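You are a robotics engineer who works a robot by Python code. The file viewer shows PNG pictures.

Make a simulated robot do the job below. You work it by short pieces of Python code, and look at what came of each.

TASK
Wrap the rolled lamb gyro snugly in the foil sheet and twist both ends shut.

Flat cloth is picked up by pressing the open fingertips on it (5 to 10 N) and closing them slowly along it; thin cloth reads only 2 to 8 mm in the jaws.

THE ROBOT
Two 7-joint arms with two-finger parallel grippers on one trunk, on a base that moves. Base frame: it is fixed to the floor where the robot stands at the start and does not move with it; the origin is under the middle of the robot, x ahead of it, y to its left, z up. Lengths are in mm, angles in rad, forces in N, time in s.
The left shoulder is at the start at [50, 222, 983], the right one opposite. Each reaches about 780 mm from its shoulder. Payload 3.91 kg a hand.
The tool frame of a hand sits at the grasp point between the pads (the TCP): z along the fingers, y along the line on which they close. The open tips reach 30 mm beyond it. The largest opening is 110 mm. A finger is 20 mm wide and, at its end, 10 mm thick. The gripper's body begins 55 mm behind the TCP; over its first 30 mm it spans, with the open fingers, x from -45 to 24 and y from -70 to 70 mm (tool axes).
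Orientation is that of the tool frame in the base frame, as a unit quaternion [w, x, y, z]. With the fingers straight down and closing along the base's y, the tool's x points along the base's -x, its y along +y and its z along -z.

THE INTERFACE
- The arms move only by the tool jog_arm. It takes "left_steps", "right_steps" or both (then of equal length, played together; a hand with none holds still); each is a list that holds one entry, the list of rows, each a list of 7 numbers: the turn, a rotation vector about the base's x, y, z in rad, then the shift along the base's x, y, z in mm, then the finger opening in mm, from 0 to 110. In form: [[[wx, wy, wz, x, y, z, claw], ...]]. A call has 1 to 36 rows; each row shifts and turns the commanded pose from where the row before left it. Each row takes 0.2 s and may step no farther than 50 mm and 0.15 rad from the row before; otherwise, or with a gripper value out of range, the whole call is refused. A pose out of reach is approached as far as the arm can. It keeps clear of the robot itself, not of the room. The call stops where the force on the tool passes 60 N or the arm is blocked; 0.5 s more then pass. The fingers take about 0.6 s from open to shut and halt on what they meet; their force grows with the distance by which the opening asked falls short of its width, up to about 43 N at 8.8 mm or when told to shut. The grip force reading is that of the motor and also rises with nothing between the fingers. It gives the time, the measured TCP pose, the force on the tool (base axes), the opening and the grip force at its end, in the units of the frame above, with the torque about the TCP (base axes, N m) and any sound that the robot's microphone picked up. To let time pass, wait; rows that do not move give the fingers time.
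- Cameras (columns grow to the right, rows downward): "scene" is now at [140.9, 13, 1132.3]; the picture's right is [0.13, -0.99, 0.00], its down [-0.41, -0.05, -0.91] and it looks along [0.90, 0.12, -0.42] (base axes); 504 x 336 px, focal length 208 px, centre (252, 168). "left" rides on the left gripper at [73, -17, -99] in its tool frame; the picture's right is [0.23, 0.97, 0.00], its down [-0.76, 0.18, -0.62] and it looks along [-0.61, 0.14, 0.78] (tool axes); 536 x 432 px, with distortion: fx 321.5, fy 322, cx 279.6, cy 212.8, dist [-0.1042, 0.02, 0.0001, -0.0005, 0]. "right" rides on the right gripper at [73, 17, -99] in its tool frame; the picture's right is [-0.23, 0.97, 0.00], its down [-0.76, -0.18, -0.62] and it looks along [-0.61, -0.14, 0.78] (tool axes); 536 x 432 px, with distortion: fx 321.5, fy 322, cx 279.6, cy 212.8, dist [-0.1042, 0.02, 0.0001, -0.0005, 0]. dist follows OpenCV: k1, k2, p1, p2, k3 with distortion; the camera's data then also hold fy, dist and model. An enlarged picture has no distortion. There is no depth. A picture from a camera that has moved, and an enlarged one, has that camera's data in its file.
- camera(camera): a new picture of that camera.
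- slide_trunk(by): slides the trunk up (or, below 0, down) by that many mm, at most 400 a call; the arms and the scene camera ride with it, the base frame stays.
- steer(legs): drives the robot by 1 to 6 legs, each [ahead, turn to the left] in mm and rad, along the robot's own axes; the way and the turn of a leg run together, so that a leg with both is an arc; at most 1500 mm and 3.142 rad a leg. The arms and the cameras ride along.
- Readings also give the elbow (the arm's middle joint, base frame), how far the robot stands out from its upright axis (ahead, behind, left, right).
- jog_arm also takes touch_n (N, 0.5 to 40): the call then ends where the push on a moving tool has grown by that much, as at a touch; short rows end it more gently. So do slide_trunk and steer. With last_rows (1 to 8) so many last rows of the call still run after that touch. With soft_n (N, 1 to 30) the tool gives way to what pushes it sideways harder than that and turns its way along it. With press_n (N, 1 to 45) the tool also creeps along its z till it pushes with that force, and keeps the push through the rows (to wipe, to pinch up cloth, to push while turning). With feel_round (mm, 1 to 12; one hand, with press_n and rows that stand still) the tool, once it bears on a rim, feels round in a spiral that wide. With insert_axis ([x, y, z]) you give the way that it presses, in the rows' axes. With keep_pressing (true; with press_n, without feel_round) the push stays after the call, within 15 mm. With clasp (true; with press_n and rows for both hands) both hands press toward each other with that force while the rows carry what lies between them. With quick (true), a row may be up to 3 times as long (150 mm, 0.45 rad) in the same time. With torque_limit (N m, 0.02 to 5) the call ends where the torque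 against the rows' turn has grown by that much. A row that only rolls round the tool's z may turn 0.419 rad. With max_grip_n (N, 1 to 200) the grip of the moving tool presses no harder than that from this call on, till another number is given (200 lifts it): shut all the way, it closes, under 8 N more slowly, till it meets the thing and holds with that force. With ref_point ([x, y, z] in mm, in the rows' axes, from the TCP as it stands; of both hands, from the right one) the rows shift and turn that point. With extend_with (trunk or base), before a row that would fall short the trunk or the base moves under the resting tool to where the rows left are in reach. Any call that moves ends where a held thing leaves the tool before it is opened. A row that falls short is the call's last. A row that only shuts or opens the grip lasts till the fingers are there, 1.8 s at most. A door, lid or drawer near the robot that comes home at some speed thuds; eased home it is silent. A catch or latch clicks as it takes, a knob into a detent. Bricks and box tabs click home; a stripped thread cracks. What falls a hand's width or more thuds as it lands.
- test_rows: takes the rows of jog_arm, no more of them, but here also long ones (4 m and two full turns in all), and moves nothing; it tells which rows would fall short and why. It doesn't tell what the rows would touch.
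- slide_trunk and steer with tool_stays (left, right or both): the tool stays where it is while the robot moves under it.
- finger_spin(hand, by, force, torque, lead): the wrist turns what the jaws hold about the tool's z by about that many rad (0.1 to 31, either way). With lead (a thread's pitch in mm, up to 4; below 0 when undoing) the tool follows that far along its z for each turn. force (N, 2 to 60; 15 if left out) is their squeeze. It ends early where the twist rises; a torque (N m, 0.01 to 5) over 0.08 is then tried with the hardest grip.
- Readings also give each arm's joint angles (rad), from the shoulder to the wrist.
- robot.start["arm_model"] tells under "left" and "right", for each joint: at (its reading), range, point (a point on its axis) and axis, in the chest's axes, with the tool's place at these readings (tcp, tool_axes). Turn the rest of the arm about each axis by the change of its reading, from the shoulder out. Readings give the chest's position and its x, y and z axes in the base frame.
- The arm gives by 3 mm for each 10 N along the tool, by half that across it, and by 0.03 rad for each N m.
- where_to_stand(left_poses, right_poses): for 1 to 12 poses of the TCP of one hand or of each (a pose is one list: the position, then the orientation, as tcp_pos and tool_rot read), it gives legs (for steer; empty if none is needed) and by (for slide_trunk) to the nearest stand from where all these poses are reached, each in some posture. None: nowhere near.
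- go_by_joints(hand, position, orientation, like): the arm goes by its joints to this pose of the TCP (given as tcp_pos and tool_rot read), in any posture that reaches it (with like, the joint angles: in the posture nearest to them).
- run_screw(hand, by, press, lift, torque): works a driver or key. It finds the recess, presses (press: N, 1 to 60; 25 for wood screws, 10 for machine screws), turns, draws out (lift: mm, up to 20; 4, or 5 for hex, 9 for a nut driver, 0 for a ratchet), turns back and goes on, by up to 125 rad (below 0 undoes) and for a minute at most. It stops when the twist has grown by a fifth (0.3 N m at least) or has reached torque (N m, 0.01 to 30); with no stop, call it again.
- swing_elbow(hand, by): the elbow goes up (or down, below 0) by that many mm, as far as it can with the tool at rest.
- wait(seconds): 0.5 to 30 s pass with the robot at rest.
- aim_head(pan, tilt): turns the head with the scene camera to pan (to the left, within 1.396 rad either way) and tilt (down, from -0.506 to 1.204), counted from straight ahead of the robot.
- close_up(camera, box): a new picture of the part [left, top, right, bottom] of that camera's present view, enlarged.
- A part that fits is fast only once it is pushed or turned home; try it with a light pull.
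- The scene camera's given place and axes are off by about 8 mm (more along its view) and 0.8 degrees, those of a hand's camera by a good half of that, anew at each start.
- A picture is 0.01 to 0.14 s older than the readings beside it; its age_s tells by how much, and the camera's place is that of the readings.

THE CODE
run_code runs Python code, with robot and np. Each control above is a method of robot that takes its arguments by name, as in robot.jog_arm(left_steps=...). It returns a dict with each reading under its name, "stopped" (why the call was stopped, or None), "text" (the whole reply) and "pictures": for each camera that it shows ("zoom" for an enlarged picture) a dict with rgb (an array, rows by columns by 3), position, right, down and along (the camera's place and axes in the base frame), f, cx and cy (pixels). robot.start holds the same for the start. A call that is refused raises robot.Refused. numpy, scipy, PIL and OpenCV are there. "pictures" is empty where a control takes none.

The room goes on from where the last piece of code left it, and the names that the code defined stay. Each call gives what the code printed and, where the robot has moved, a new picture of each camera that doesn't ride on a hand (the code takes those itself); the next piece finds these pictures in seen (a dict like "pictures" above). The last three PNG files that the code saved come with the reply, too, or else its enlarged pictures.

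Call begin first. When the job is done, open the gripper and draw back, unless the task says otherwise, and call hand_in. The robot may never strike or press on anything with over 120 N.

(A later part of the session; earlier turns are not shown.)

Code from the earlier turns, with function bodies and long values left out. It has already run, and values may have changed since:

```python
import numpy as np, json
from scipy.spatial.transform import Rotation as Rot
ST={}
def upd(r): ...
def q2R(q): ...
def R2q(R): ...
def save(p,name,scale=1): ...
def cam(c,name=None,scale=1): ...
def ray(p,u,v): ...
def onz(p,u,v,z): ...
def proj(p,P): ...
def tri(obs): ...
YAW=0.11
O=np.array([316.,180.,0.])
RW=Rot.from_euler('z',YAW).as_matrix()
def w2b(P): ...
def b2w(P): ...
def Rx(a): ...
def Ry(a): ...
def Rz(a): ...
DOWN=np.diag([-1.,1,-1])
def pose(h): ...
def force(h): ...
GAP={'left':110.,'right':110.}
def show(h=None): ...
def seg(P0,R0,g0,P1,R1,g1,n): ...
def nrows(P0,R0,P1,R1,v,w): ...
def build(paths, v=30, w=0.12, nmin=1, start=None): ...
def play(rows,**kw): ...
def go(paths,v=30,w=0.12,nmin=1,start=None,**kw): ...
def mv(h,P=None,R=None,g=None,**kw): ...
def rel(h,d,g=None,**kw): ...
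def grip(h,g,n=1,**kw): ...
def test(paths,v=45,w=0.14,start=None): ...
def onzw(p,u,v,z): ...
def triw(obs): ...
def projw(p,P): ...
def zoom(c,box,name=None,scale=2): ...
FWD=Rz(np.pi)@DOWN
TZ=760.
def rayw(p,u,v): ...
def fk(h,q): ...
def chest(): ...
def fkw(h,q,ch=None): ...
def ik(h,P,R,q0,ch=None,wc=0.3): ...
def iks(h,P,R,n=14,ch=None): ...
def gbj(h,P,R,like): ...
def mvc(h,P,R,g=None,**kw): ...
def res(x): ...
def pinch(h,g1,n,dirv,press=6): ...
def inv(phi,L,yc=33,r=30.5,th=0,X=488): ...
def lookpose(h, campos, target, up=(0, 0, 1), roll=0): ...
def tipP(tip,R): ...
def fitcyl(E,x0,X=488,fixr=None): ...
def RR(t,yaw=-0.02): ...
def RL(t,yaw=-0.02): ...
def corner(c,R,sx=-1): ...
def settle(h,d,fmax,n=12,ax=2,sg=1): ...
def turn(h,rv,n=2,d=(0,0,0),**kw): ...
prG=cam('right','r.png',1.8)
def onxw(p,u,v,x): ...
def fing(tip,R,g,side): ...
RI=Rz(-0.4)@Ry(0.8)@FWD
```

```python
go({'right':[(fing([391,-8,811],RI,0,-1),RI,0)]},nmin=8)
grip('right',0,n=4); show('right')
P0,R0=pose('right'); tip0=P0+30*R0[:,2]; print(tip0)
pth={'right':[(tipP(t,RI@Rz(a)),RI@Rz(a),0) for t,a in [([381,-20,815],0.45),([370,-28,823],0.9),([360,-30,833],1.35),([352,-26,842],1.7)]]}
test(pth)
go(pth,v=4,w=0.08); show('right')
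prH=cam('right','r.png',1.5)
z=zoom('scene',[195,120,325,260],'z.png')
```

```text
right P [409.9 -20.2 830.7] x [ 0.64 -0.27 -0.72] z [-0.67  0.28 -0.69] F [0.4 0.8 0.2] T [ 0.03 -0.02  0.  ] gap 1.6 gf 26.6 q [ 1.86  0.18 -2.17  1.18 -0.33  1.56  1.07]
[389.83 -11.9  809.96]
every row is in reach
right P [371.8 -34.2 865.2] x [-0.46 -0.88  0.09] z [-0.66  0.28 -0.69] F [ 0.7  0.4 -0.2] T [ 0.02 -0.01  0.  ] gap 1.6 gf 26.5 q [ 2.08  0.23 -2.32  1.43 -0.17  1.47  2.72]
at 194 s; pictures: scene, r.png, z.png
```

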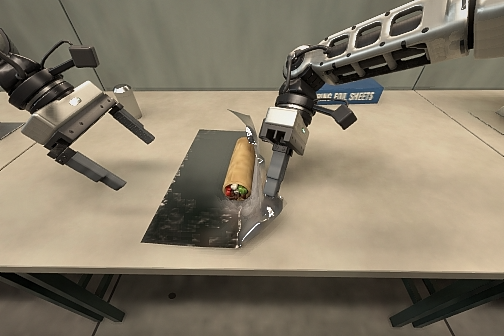

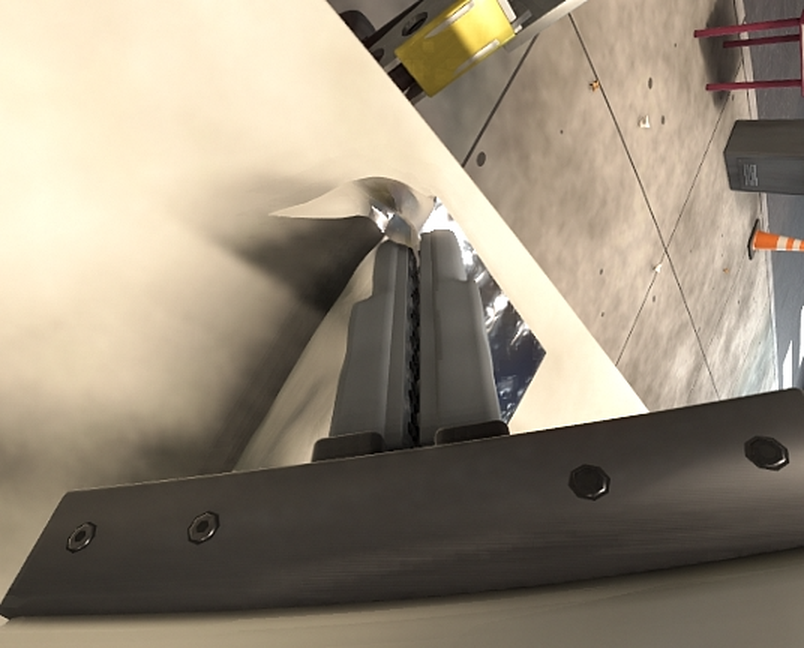

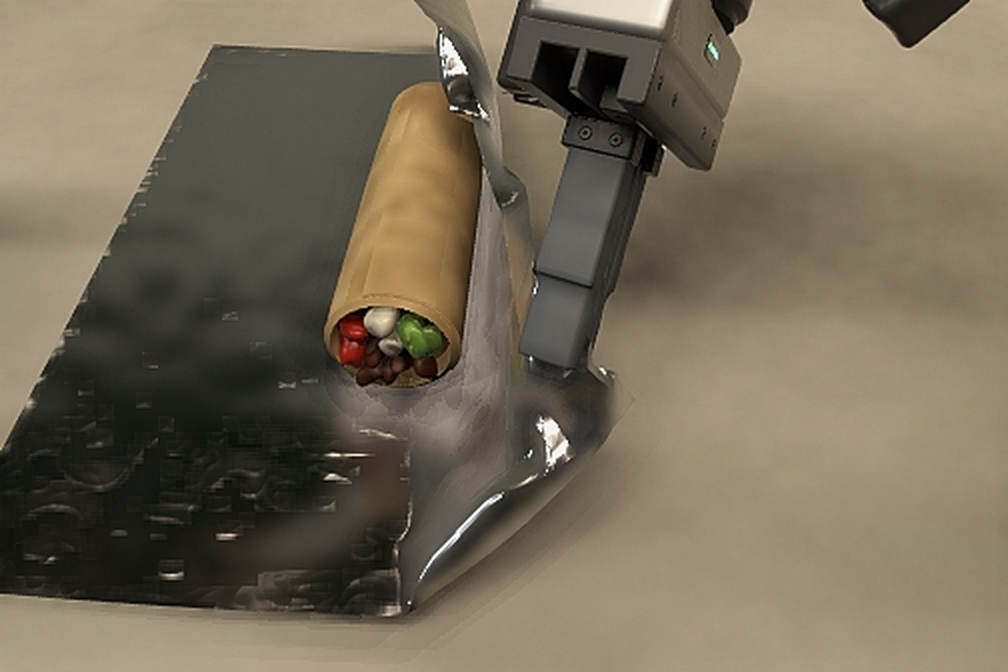

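```python
def RV(t,yaw=-0.05): return Rz(yaw)@Rx(t)@DOWN   # camera to the robot, fingers toward +Y by t
P0,R0=pose('right')
Rm=Rot.from_rotvec(0.5*Rot.from_matrix(RV(1.0)@R0.T).as_rotvec()).as_matrix()@R0
pth={'right':[(tipP([343,-22,832],Rm),Rm,14),(tipP([335,-22,828],RV(1.0)),RV(1.0),14)]}
test({'right':pth['right']+[(tipP([315,-25,830],RV(1.0)),RV(1.0),14),(tipP([315,5,865],RV(0.0)),RV(0.0),14)]})
```

```text
right hand would fall short: row 12, 13, 14, 15, 16, 17, 18, 19 (row 12: joint 3, 7 at its end (1 is at the shoulder); short by 4.0 mm and 0.07 rad; another posture of the arm reaches the last pose; with extend_with the robot looks for a place from which the rows are in reach)
at 194 s; pictures: scene
```

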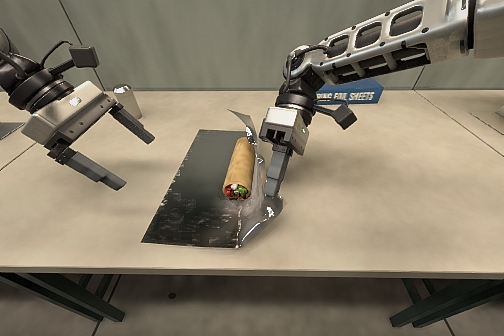

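```python
pth={'right':[(tipP(t,RI@Rz(a)),RI@Rz(a),0) for t,a in [([347,-15,855],1.8),([345,5,863],1.85)]]}
test(pth)
go(pth,v=4,w=0.08); show('right')
prH=cam('right','r.png',1.5)
z=zoom('scene',[195,120,325,260],'z.png')
```

```text
every row is in reach
right P [365.1  -3.5 882. ] x [-0.55 -0.81  0.2 ] z [-0.66  0.28 -0.7 ] F [ 1.   0.4 -0.7] T [ 0.02 -0.02  0.  ] gap 1.6 gf 27.5 q [ 2.12  0.16 -2.31  1.41 -0.09  1.46  2.91]
at 197 s; pictures: scene, r.png, z.png
```

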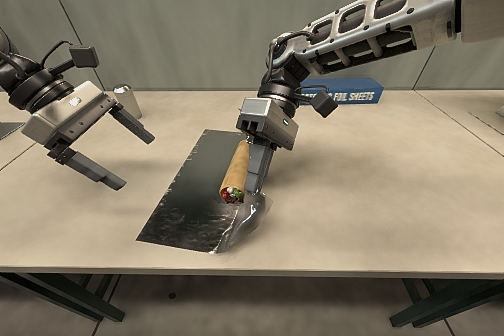

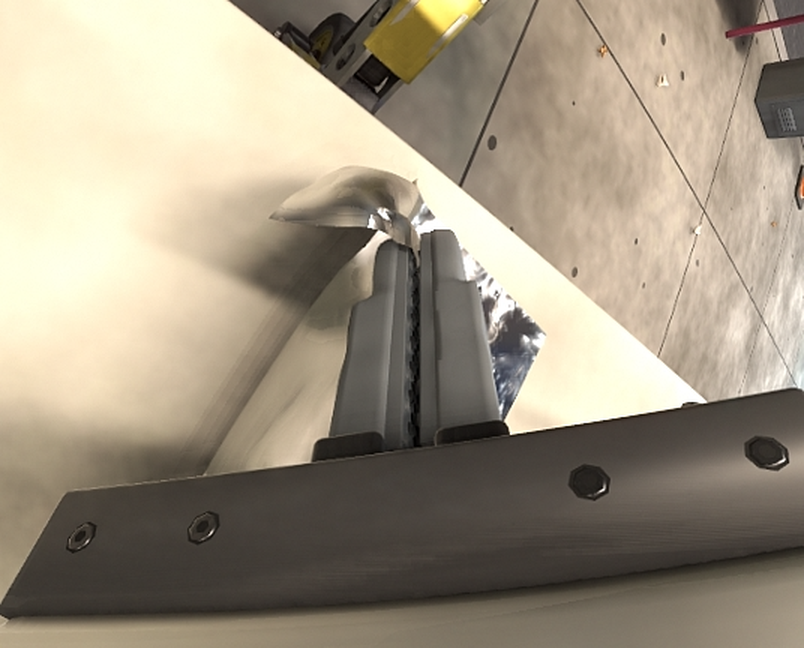

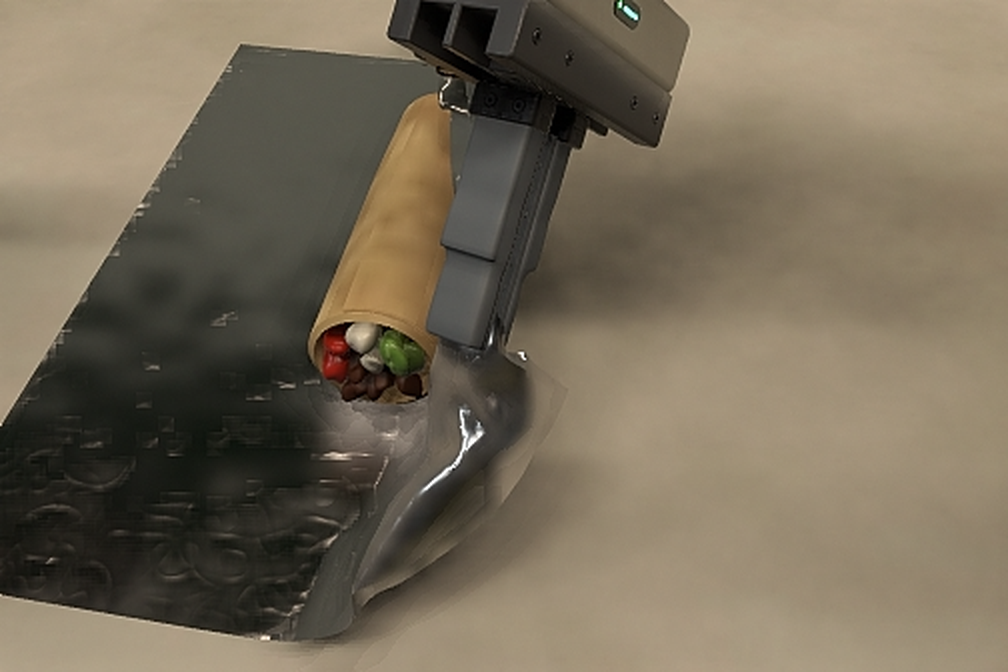

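```python
rel('right',[5,-12,-8],v=4)
grip('right',16,n=4)
P0,R0=pose('right')
mv('right',P0-45*R0[:,2]+[0,-10,0],R0,16,v=8)
go({'right':[([440,-110,910],RI@Rz(0.8),60),([430,-150,900],RI@Rz(-0.6),110),([420,-170,880],RR(1.2,-0.2),110)]},v=20)
show('right')
prI=cam('right','r.png',1.8)
zI=zoom('scene',[125,105,335,275],'z.png')
```

```text
right P [ 418.9 -168.7  881. ] x [0.07 0.36 0.93] z [ 0.18  0.91 -0.36] F [ 0.2 -0.2  0.2] T [-0.01 -0.01  0.01] gap 110.1 gf 0.0 q [ 1.27  1.31 -1.34  1.98 -0.61  0.77 -1.2 ]
at 210 s; pictures: scene, r.png, z.png
```

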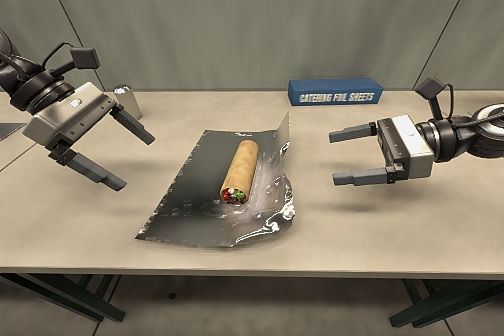

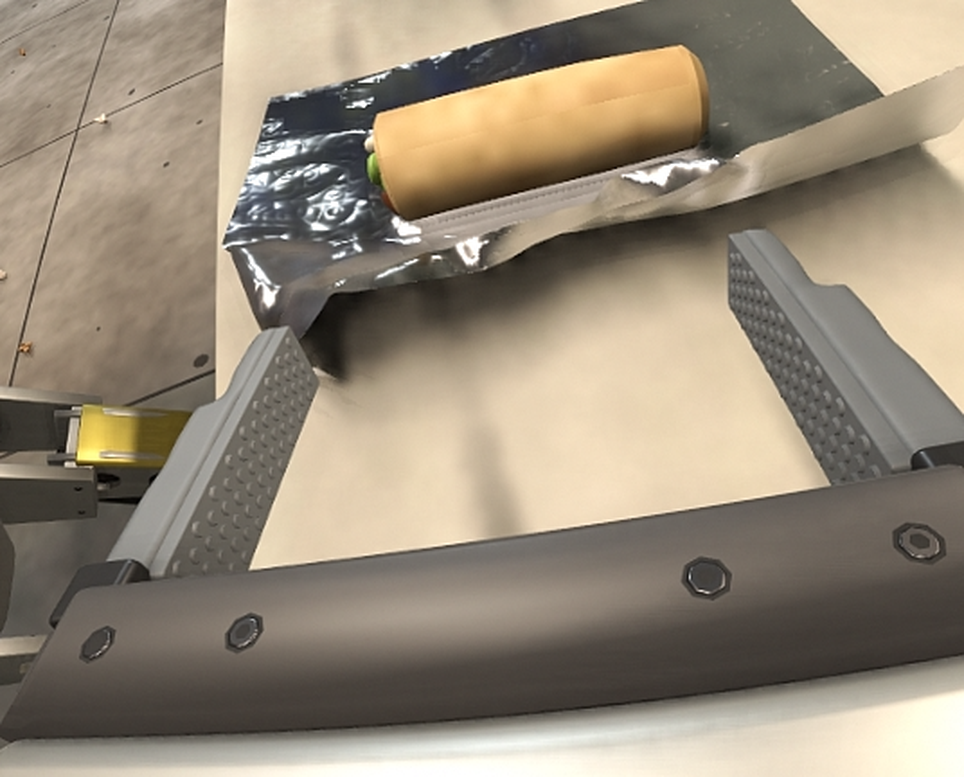

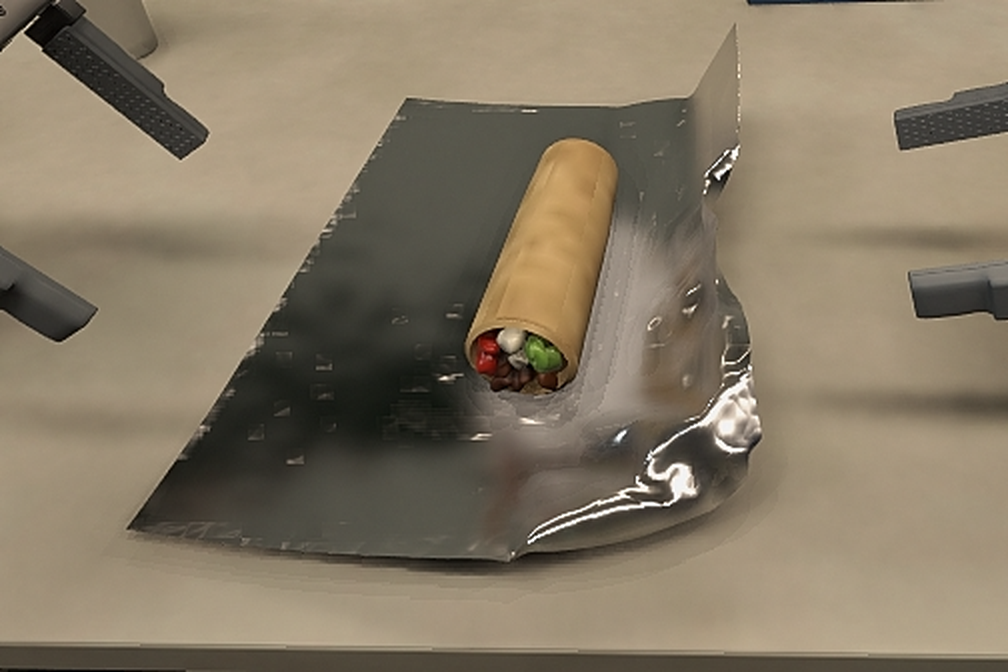

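```python
go({'right':[([335,-150,845],RR(1.45,-0.1),110)]},v=20); show('right')
prJ=cam('right','r0.png',1.8)
go({'right':[([395,-135,845],RR(1.45,0.45),110)]},v=20); show('right')
prK=cam('right','r.png',1.8)
```

```text
right P [ 335.2 -149.5  845.7] x [0.01 0.12 0.99] z [ 0.1   0.99 -0.12] F [ 0.8 -1.2  0.4] T [0.03 0.01 0.02] gap 110.1 gf 0.1 q [ 0.91  1.43 -1.31  2.16 -0.17  0.71 -1.85]
right P [ 393.4 -134.6  845.7] x [-0.05  0.11  0.99] z [-0.43  0.89 -0.12] F [-0.1  0.1 -0.2] T [ 0.02  0.05 -0.01] gap 110.1 gf 0.1 q [ 1.17  0.93 -1.38  1.53 -0.33  1.41 -1.7 ]
at 212 s; pictures: scene, r0.png, r.png
```

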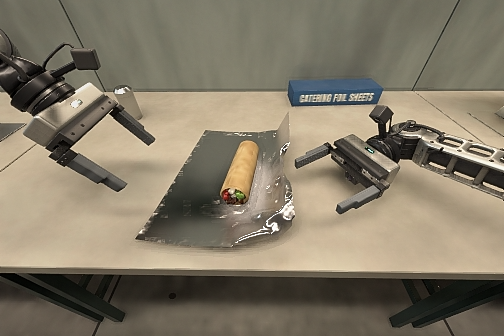

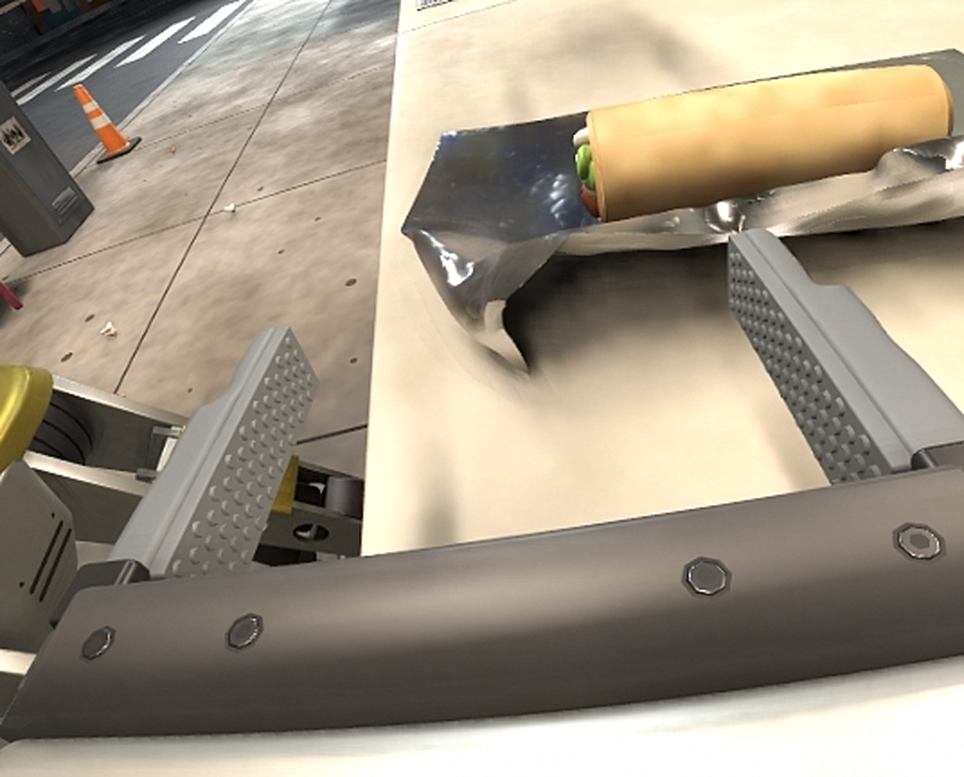

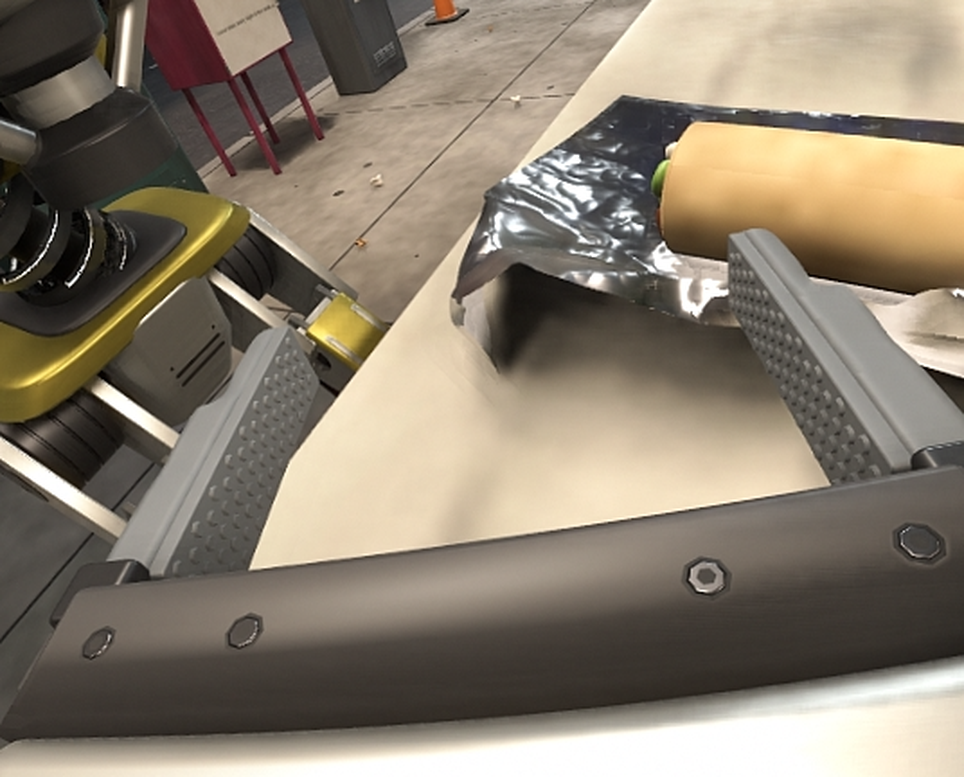

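```python
print('leg tip',triw([(prJ,530/1.8,373/1.8),(prK,500/1.8,373/1.8)]),onzw(prJ,530/1.8,373/1.8,761),onzw(prK,500/1.8,373/1.8,761))
print('knee',triw([(prJ,505/1.8,300/1.8),(prK,457/1.8,300/1.8)]))
print('arch top',triw([(prJ,553/1.8,254/1.8),(prK,518/1.8,263/1.8),(prI,330/1.8,293/1.8)]))
print('B',triw([(prJ,402/1.8,232/1.8),(prK,486/1.8,194/1.8),(prI,223/1.8,244/1.8)]))
print('near left',triw([(prJ,441/1.8,131/1.8),(prK,622/1.8,96/1.8),(prI,270/1.8,97/1.8)]))
print('far left',onzw(prJ,950/1.8,49/1.8,761),onzw(zI,407/2,98/2,761))
E=[(prI,u/1.8,v/1.8) for u,v in [(385,113),(675,46),(415,218),(690,148)]]+[(prJ,u/1.8,v/1.8) for u,v in [(600,109),(915,66),(615,219)]]+[(zI,u/2,v/2) for u,v in []]
x=fitcyl(E,[30,-0.15,29,790],X=480); print(x[1])
print('ends',onzw(prI,384/1.8,170/1.8,790),onzw(prI,705/1.8,95/1.8,790))
print('scene',onzw(zI,520/2,318/2,818),onzw(zI,583/2,140/2,812))
```

```text
leg tip (array([335.99, -59.4 , 756.21]), array([1., 1.])) [335.9  -62.99 761.  ] [339.71 -64.68 761.  ]
knee (array([334.5 , -68.55, 804.29]), array([0.6, 0.6]))
arch top (array([356.01, -54.45, 810.4 ]), array([0.9, 1.2, 0.9]))
B (array([286.89,  44.14, 782.3 ]), array([0.7, 0.7, 0.3]))
near left (array([311.94, 225.38, 761.77]), array([2.5, 1.7, 0.8]))
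far left [679.51 150.58 761.  ] [664.69 141.18 761.  ]
[ 24.89  -0.2   27.18 788.85] [ 0.4 -1.5  2.5 -1.8  2.1 -1.1 -1.3  0.7]
-0.19636491359220945
ends [390.09  40.21 790.  ] [561.2    6.11 790.  ]
scene [388.49  34.37 818.  ] [538.7    6.23 812.  ]
at 212 s; pictures: none, as the robot has not moved
```

```python
O_W,YAW_W=O.copy(),YAW
def setframe(Ob,yaw):
    global O,YAW,RW
    O=np.array([Ob[0],Ob[1],0.]); YAW=yaw; RW=Rot.from_euler('z',yaw).as_matrix()
setframe(w2b([476,24.5,0]),0.11-0.198)
def RR(t,yaw=0): return Rz(yaw)@Rx(t)@Rz(np.pi/2)@FWD
def RL(t,yaw=0): return Rz(yaw)@Rx(-t)@Rz(-np.pi/2)@FWD
def handpts(h,P,R,g):
    s=1 if h=='right' else -1
    L=[[x,y,z] for x in(-45,24) for y in(-72,72) for z in(-55,-120)]+[[50*np.cos(a),50*np.sin(a),z] for a in np.arange(8)*np.pi/4 for z in(-120,-240)]
    L+=[[73+x,17*s+y,-99+z] for x in(-25,35) for y in(-28,28) for z in(-40,20)]+[[x,sg*(g/2+y),30] for x in(-10,10) for y in(0,10) for sg in(-1,1)]
    return np.array(P)+np.array(L,float)@R.T
def clear(h,path): return [round(float(handpts(h,P,R,g if g is not None else 110)[:,2].min()-TZ),1) for P,R,g in path]
print('robot',b2w(ST['chest position']))
pinR=RL(0.35)
go({'left':[(tipP([0,105,850],pinR),pinR,110),(corner([0,105,768],pinR),pinR,110)]},v=20)
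settle('left',[0,0,-2],4,n=8)
RLG=RR(1.05,0.6)
pth=[(tipP([-85,-160,810],RLG),RLG,45),(tipP([-110,-125,795],RLG),RLG,45),(tipP([-129,-92,780],RLG),RLG,45)]
print(clear('right',pth)); test({'right':pth})
go({'right':pth[:2]},v=15); show('right')
pr=cam('right','r.png',1.8)
```

```text
robot [-462.77 -116.63  986.7 ]
[  0.  106.  798.6] [ 0.  -0.5  0.3] [ 0.01  0.04 -0.01]
[  0.5 105.6 796.2] [-0.7  0.   0.7] [ 0.01 -0.03  0.  ]
[  1.4 105.5 794.2] [-0.1 -0.1  0.3] [0.01 0.02 0.01]
[ -0.8 105.3 792.3] [-0.4  0.6  0.4] [-0.02 -0.01  0.  ]
[ -0.7 105.3 792.2] [ 0.7 -0.2  2.4] [-0.01  0.08  0.01]
[ -0.6 105.2 792.1] [-0.6  0.7  6.7] [0.01 0.19 0.01]
[41.3, 26.3, 11.3]
every row is in reach
right P [ -96.2 -146.8  808.4] x [-0.28  0.41  0.87] z [-0.49  0.72 -0.49] F [-0.5 -0.   0.4] T [ 0.02 -0.02 -0.03] gap 82.9 gf 0.0 q [ 1.32  1.   -1.52  1.88 -0.7   1.09 -1.43]
at 222 s; pictures: scene, r.png
```

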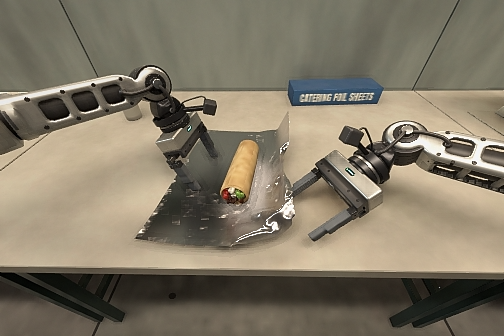

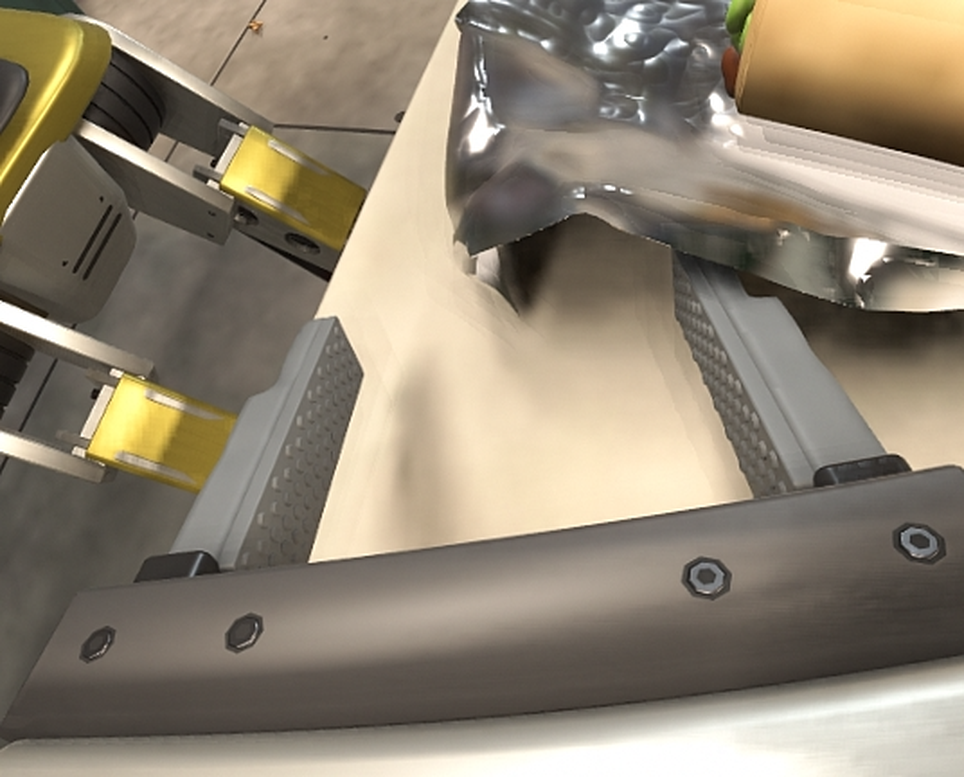

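```python
grip('right',45,n=4,max_grip_n=20)
go({'right':[(tipP([-113,-120,786],RLG),RLG,45),(tipP([-129,-92,777],RLG),RLG,45)]},v=5); show('right')
pr=cam('right','r0.png',1.5)
grip('right',0,n=8);grip('right',0,n=2); show('right')
pr=cam('right','r.png',1.5)
z=zoom('scene',[185,120,345,270],'z.png')
```

```text
right P [-113.8 -112.7  791.7] x [-0.28  0.41  0.87] z [-0.5   0.71 -0.5 ] F [0.9 0.8 1.2] T [-0.03  0.03  0.01] gap 44.8 gf 0.1 q [ 1.29  0.92 -1.55  1.91 -0.77  0.99 -1.37]
right P [-113.6 -112.6  791.5] x [-0.28  0.41  0.87] z [-0.5   0.71 -0.5 ] F [ 0.3  0.9 -0.1] T [ 0.   -0.01 -0.01] gap 1.7 gf 23.7 q [ 1.28  0.92 -1.54  1.91 -0.77  0.99 -1.37]
at 232 s; pictures: scene, r0.png, r.png, z.png
```

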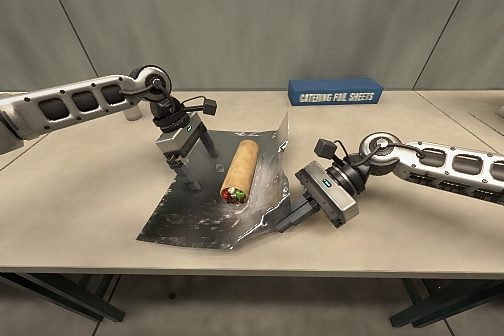

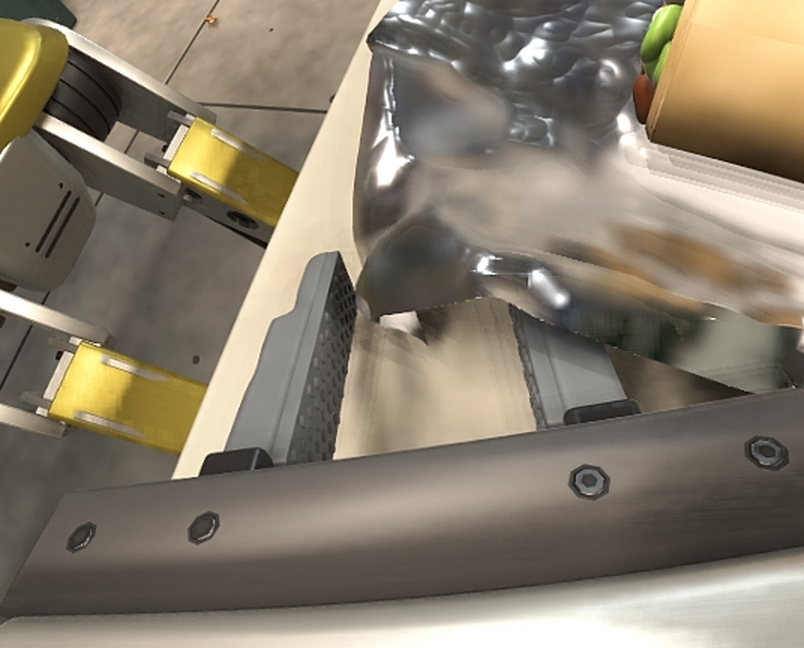

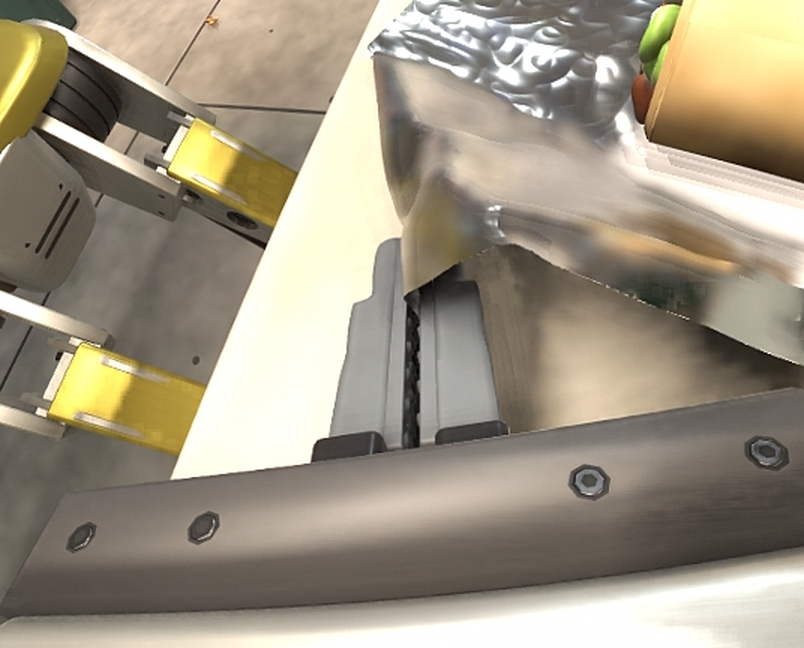

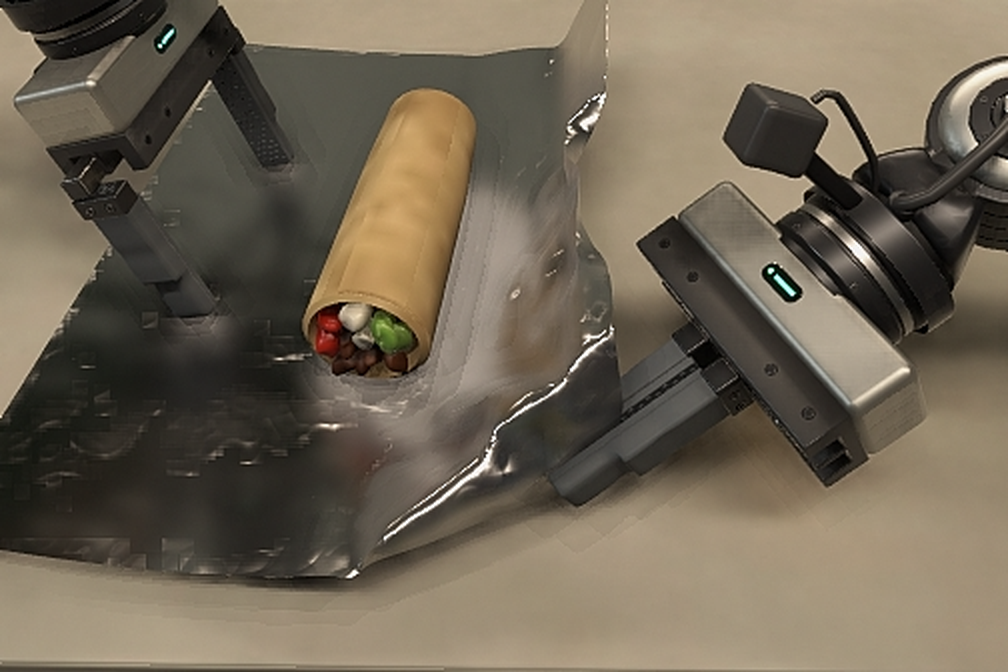

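```python
P0,R0=pose('right'); tip0=P0+30*R0[:,2]; A=np.array([-102,-101,810.]); ax=np.array([-0.71,0.67,-0.23]); ax/=np.linalg.norm(ax)
pth=[]
for a in (0.3,0.6,0.9,1.2,1.5,1.8,2.05):
    Q=Rot.from_rotvec(ax*a).as_matrix(); t=A+Q@(tip0-A)+np.array([-13,0,6])*min(a/1.5,1)+[0,0,10*np.sin(min(a/1.8,1)*np.pi)]
    pth.append((tipP(t,Q@R0),Q@R0,0)); print(t.round(0))
print(clear('right',pth)); test({'right':pth})
```

```text
[-137.  -96.  787.]
[-144.  -99.  798.]
[-151. -100.  808.]
[-156. -100.  817.]
[-159.  -97.  822.]
[-157.  -93.  825.]
[-155.  -89.  830.]
[16.3, 17.2, 20.9, 27.3, 29.2, 20.0, -2.0]
every row is in reach
at 232 s; pictures: scene
```

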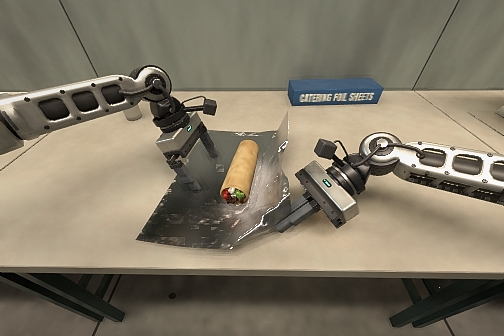

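```python
go({'right':pth[:6]},v=4,w=0.08); upd(robot.wait(seconds=1)); show()
pr=cam('right','r.png',1.5)
z=zoom('scene',[185,120,345,270],'z.png')
```

```text
left P [ -0.6 105.2 792.1] x [-0.   -0.94  0.34] z [-0.   -0.34 -0.94] F [-1.4 -0.4  7.6] T [ 0.02  0.14 -0.03] gap 109.9 gf 0.1 q [ 1.54  0.65 -1.58  1.47 -1.3   1.34 -0.99]
right P [-131.  -104.4  835.9] x [ 0.48  0.79 -0.38] z [-0.87  0.37 -0.32] F [ 0.5 -0.9  0.8] T [0.04 0.01 0.05] gap 1.7 gf 24.0 q [ 1.56  0.6  -1.86  1.58 -0.32  1.46  0.13]
at 238 s; pictures: scene, r.png, z.png
```

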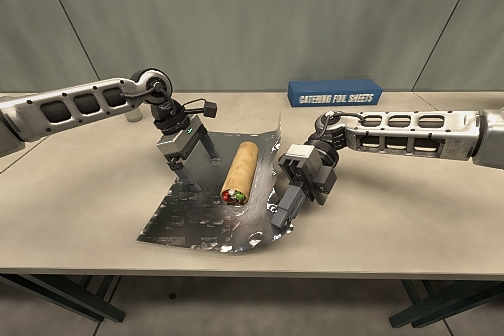

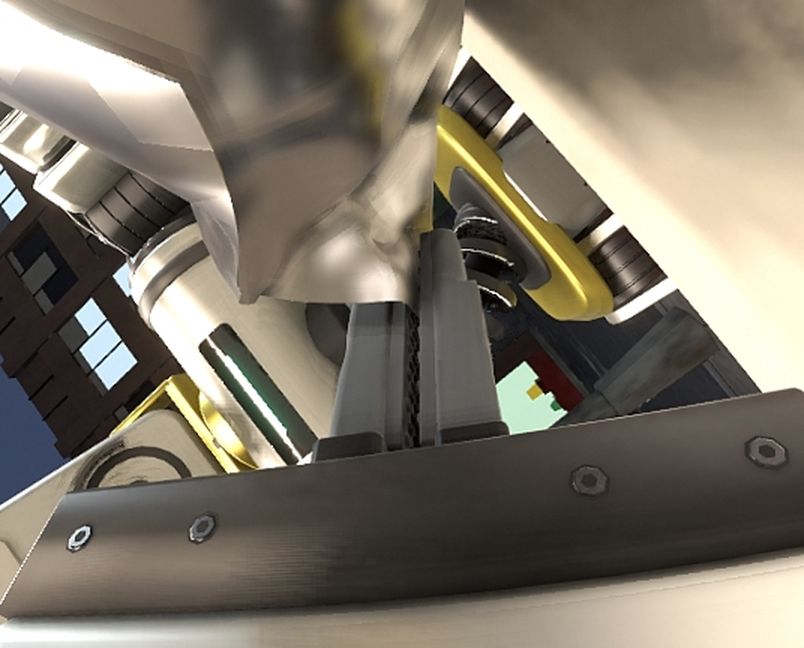

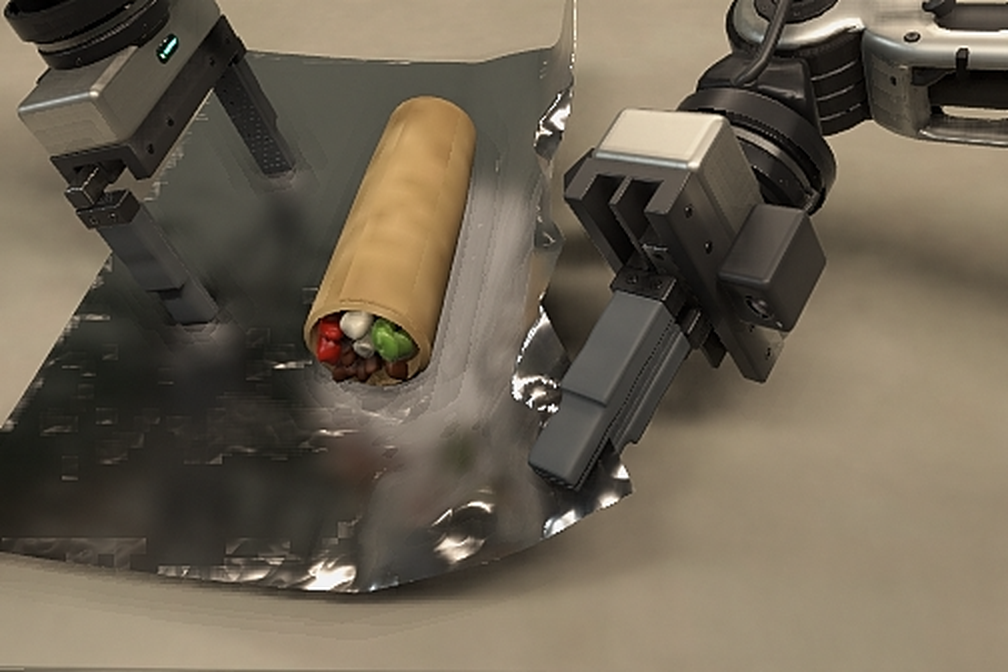

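```python
for i in range(6):
    r=play({'right':[[0,0,0,*(RW@np.array([-3,-0.5,0.3])),0]]+[[0,0,0,0,0,0,0]]*3})
    print(pose('right')[0].round(1),force('right').round(1),force('left').round(1))
    if np.linalg.norm(force('right'))>2.5: break
pr=cam('right','r.png',1.5)
z=zoom('scene',[185,120,345,270],'z.png')
```

```text
[-132.4 -104.5  835.1] [ 0.4  0.4 -0.4] [-0.2  0.5  7.9]
[-135.6 -105.8  836.3] [0.3 0.4 0.3] [-1.7  0.   7.3]
[-138.4 -105.   836.9] [ 1.5  0.5 -1. ] [-0.9  0.2  7. ]
[-141.4 -106.3  835.6] [ 2.3  1.  -1.3] [-0.4  0.5  8.5]
at 242 s; pictures: scene, r.png, z.png
```

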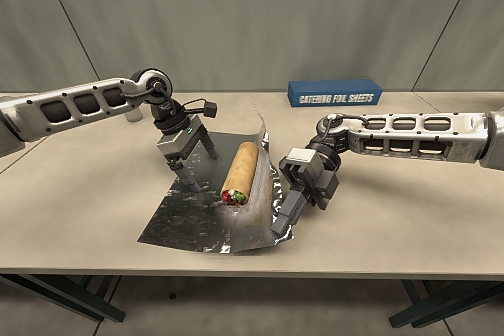

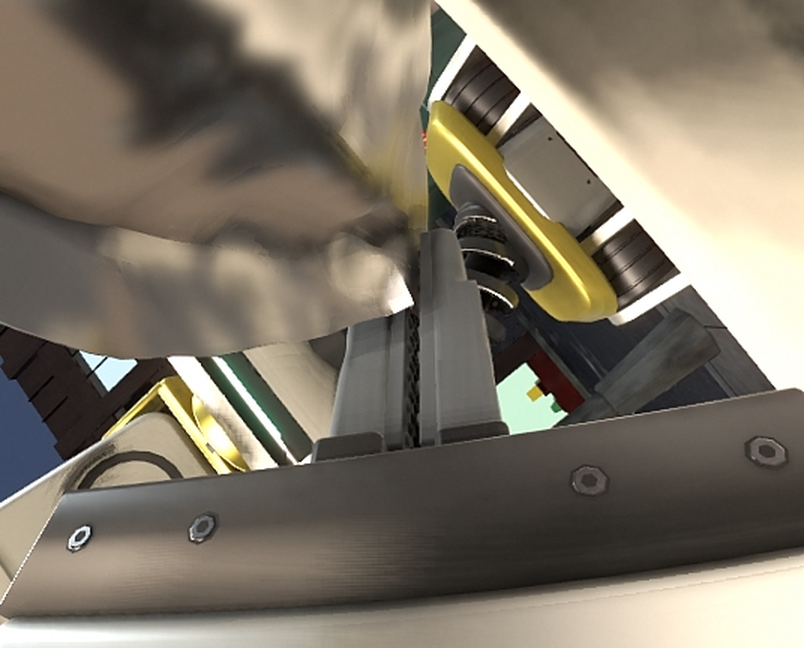

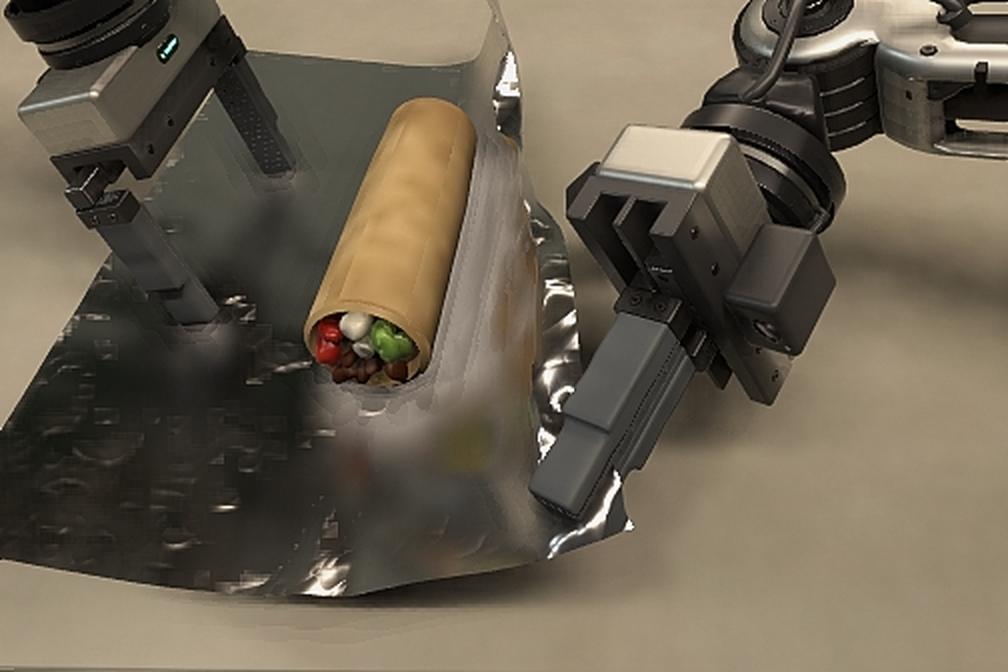

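```python
upd(robot.wait(seconds=2))
rel('right',[4,1,0],v=2)
grip('right',14,n=4)
P0,R0=pose('right')
mv('right',P0-25*R0[:,2]+[0,-45,10],R0,14,v=8)
go({'right':[([-70,-200,860],RR(1.2,0.4),60),([-60,-210,850],RR(1.4,0.0),110)]},v=20)
show('right')
prI=cam('right','r.png',1.8)
zI=zoom('scene',[125,105,335,275],'z.png')
```

```text
right P [ -58.5 -209.8  849. ] x [0.   0.16 0.99] z [ 0.    0.99 -0.16] F [-0.4 -0.6  0.5] T [ 0.02  0.   -0.02] gap 109.6 gf 0.0 q [ 1.08  1.41 -1.43  2.06 -0.17  0.68 -1.78]
at 253 s; pictures: scene, r.png, z.png
```

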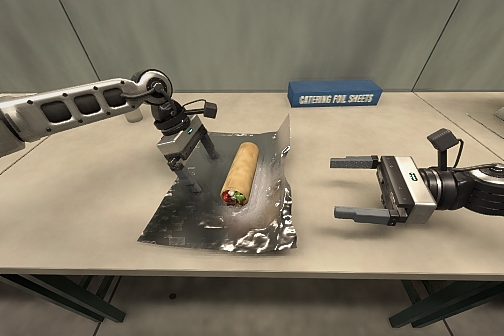

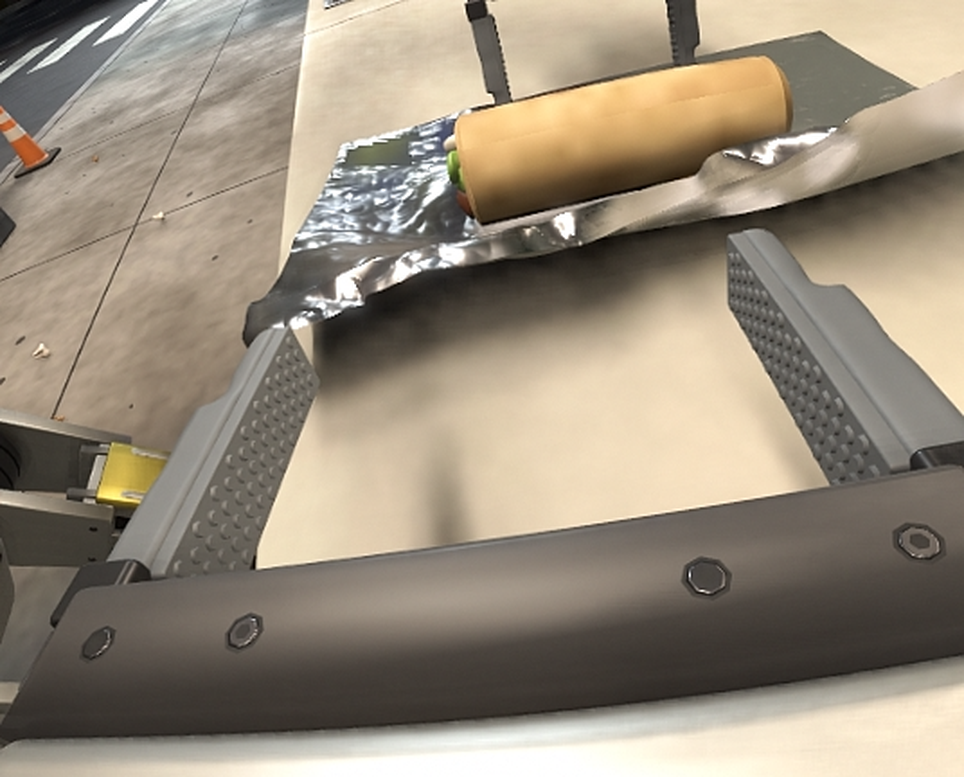

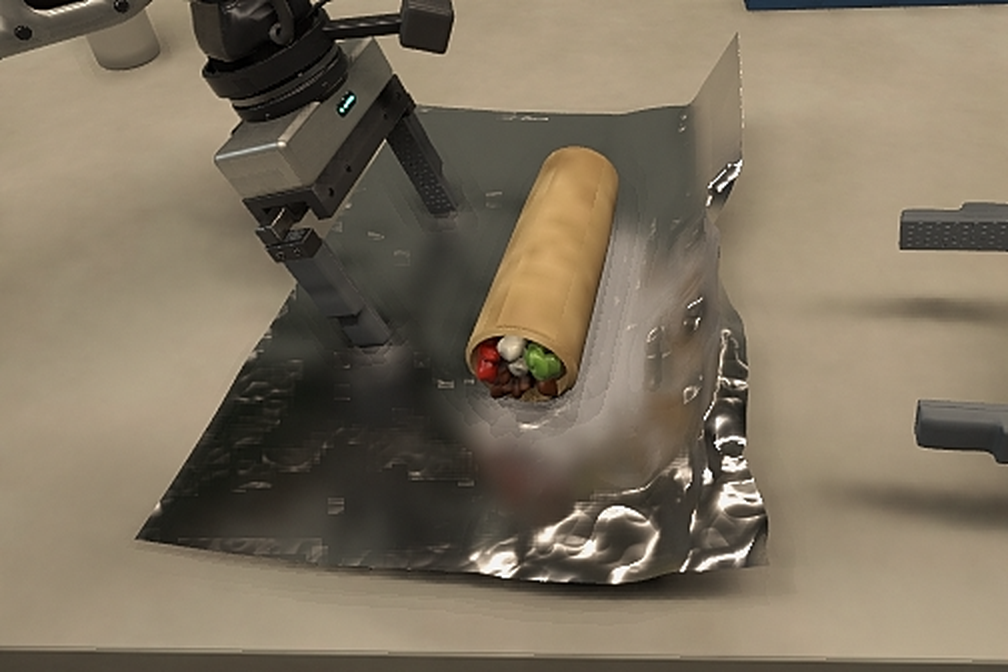

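```python
R1=RR(1.1)
go({'right':[(corner([-50,-170,790],R1),R1,110),(corner([-50,-150,766],R1),R1,110),(corner([-50,-90,765],R1),R1,110)]},v=12); show('right')
pr=cam('right','r0.png',1.5)
pth=[(corner([-65,-75,805],R1,1),R1,110),(corner([-90,-62,830],RR(1.25),1),RR(1.25),110),(corner([-98,-45,855],RR(1.4),1),RR(1.4),110),(corner([-98,-25,872],RR(1.5),1),RR(1.5),110)]
test({'right':pth+[(corner([-98,20,825],RR(1.55)),RR(1.55),110)]})
go({'right':pth},v=6)
show('right')
pr=cam('right','r.png',1.5)
z=zoom('scene',[160,100,340,270],'z.png')
```

```text
right P [ -50.9 -111.4  788.3] x [0.   0.46 0.89] z [-0.    0.89 -0.46] F [ 0.3 -0.8  0.1] T [-0.02  0.01  0.  ] gap 109.6 gf 0.0 q [ 1.4   1.05 -1.75  2.04 -0.9   0.39 -1.03]
every row is in reach
right P [-97.  -55.  864.1] x [0.   0.07 1.  ] z [-0.    1.   -0.07] F [-0.2 -0.4  0.2] T [-0.02 -0.   -0.02] gap 109.6 gf 0.0 q [ 1.    0.97 -1.33  2.19 -0.7   0.2  -1.28]
at 260 s; pictures: scene, r0.png, r.png, z.png
```

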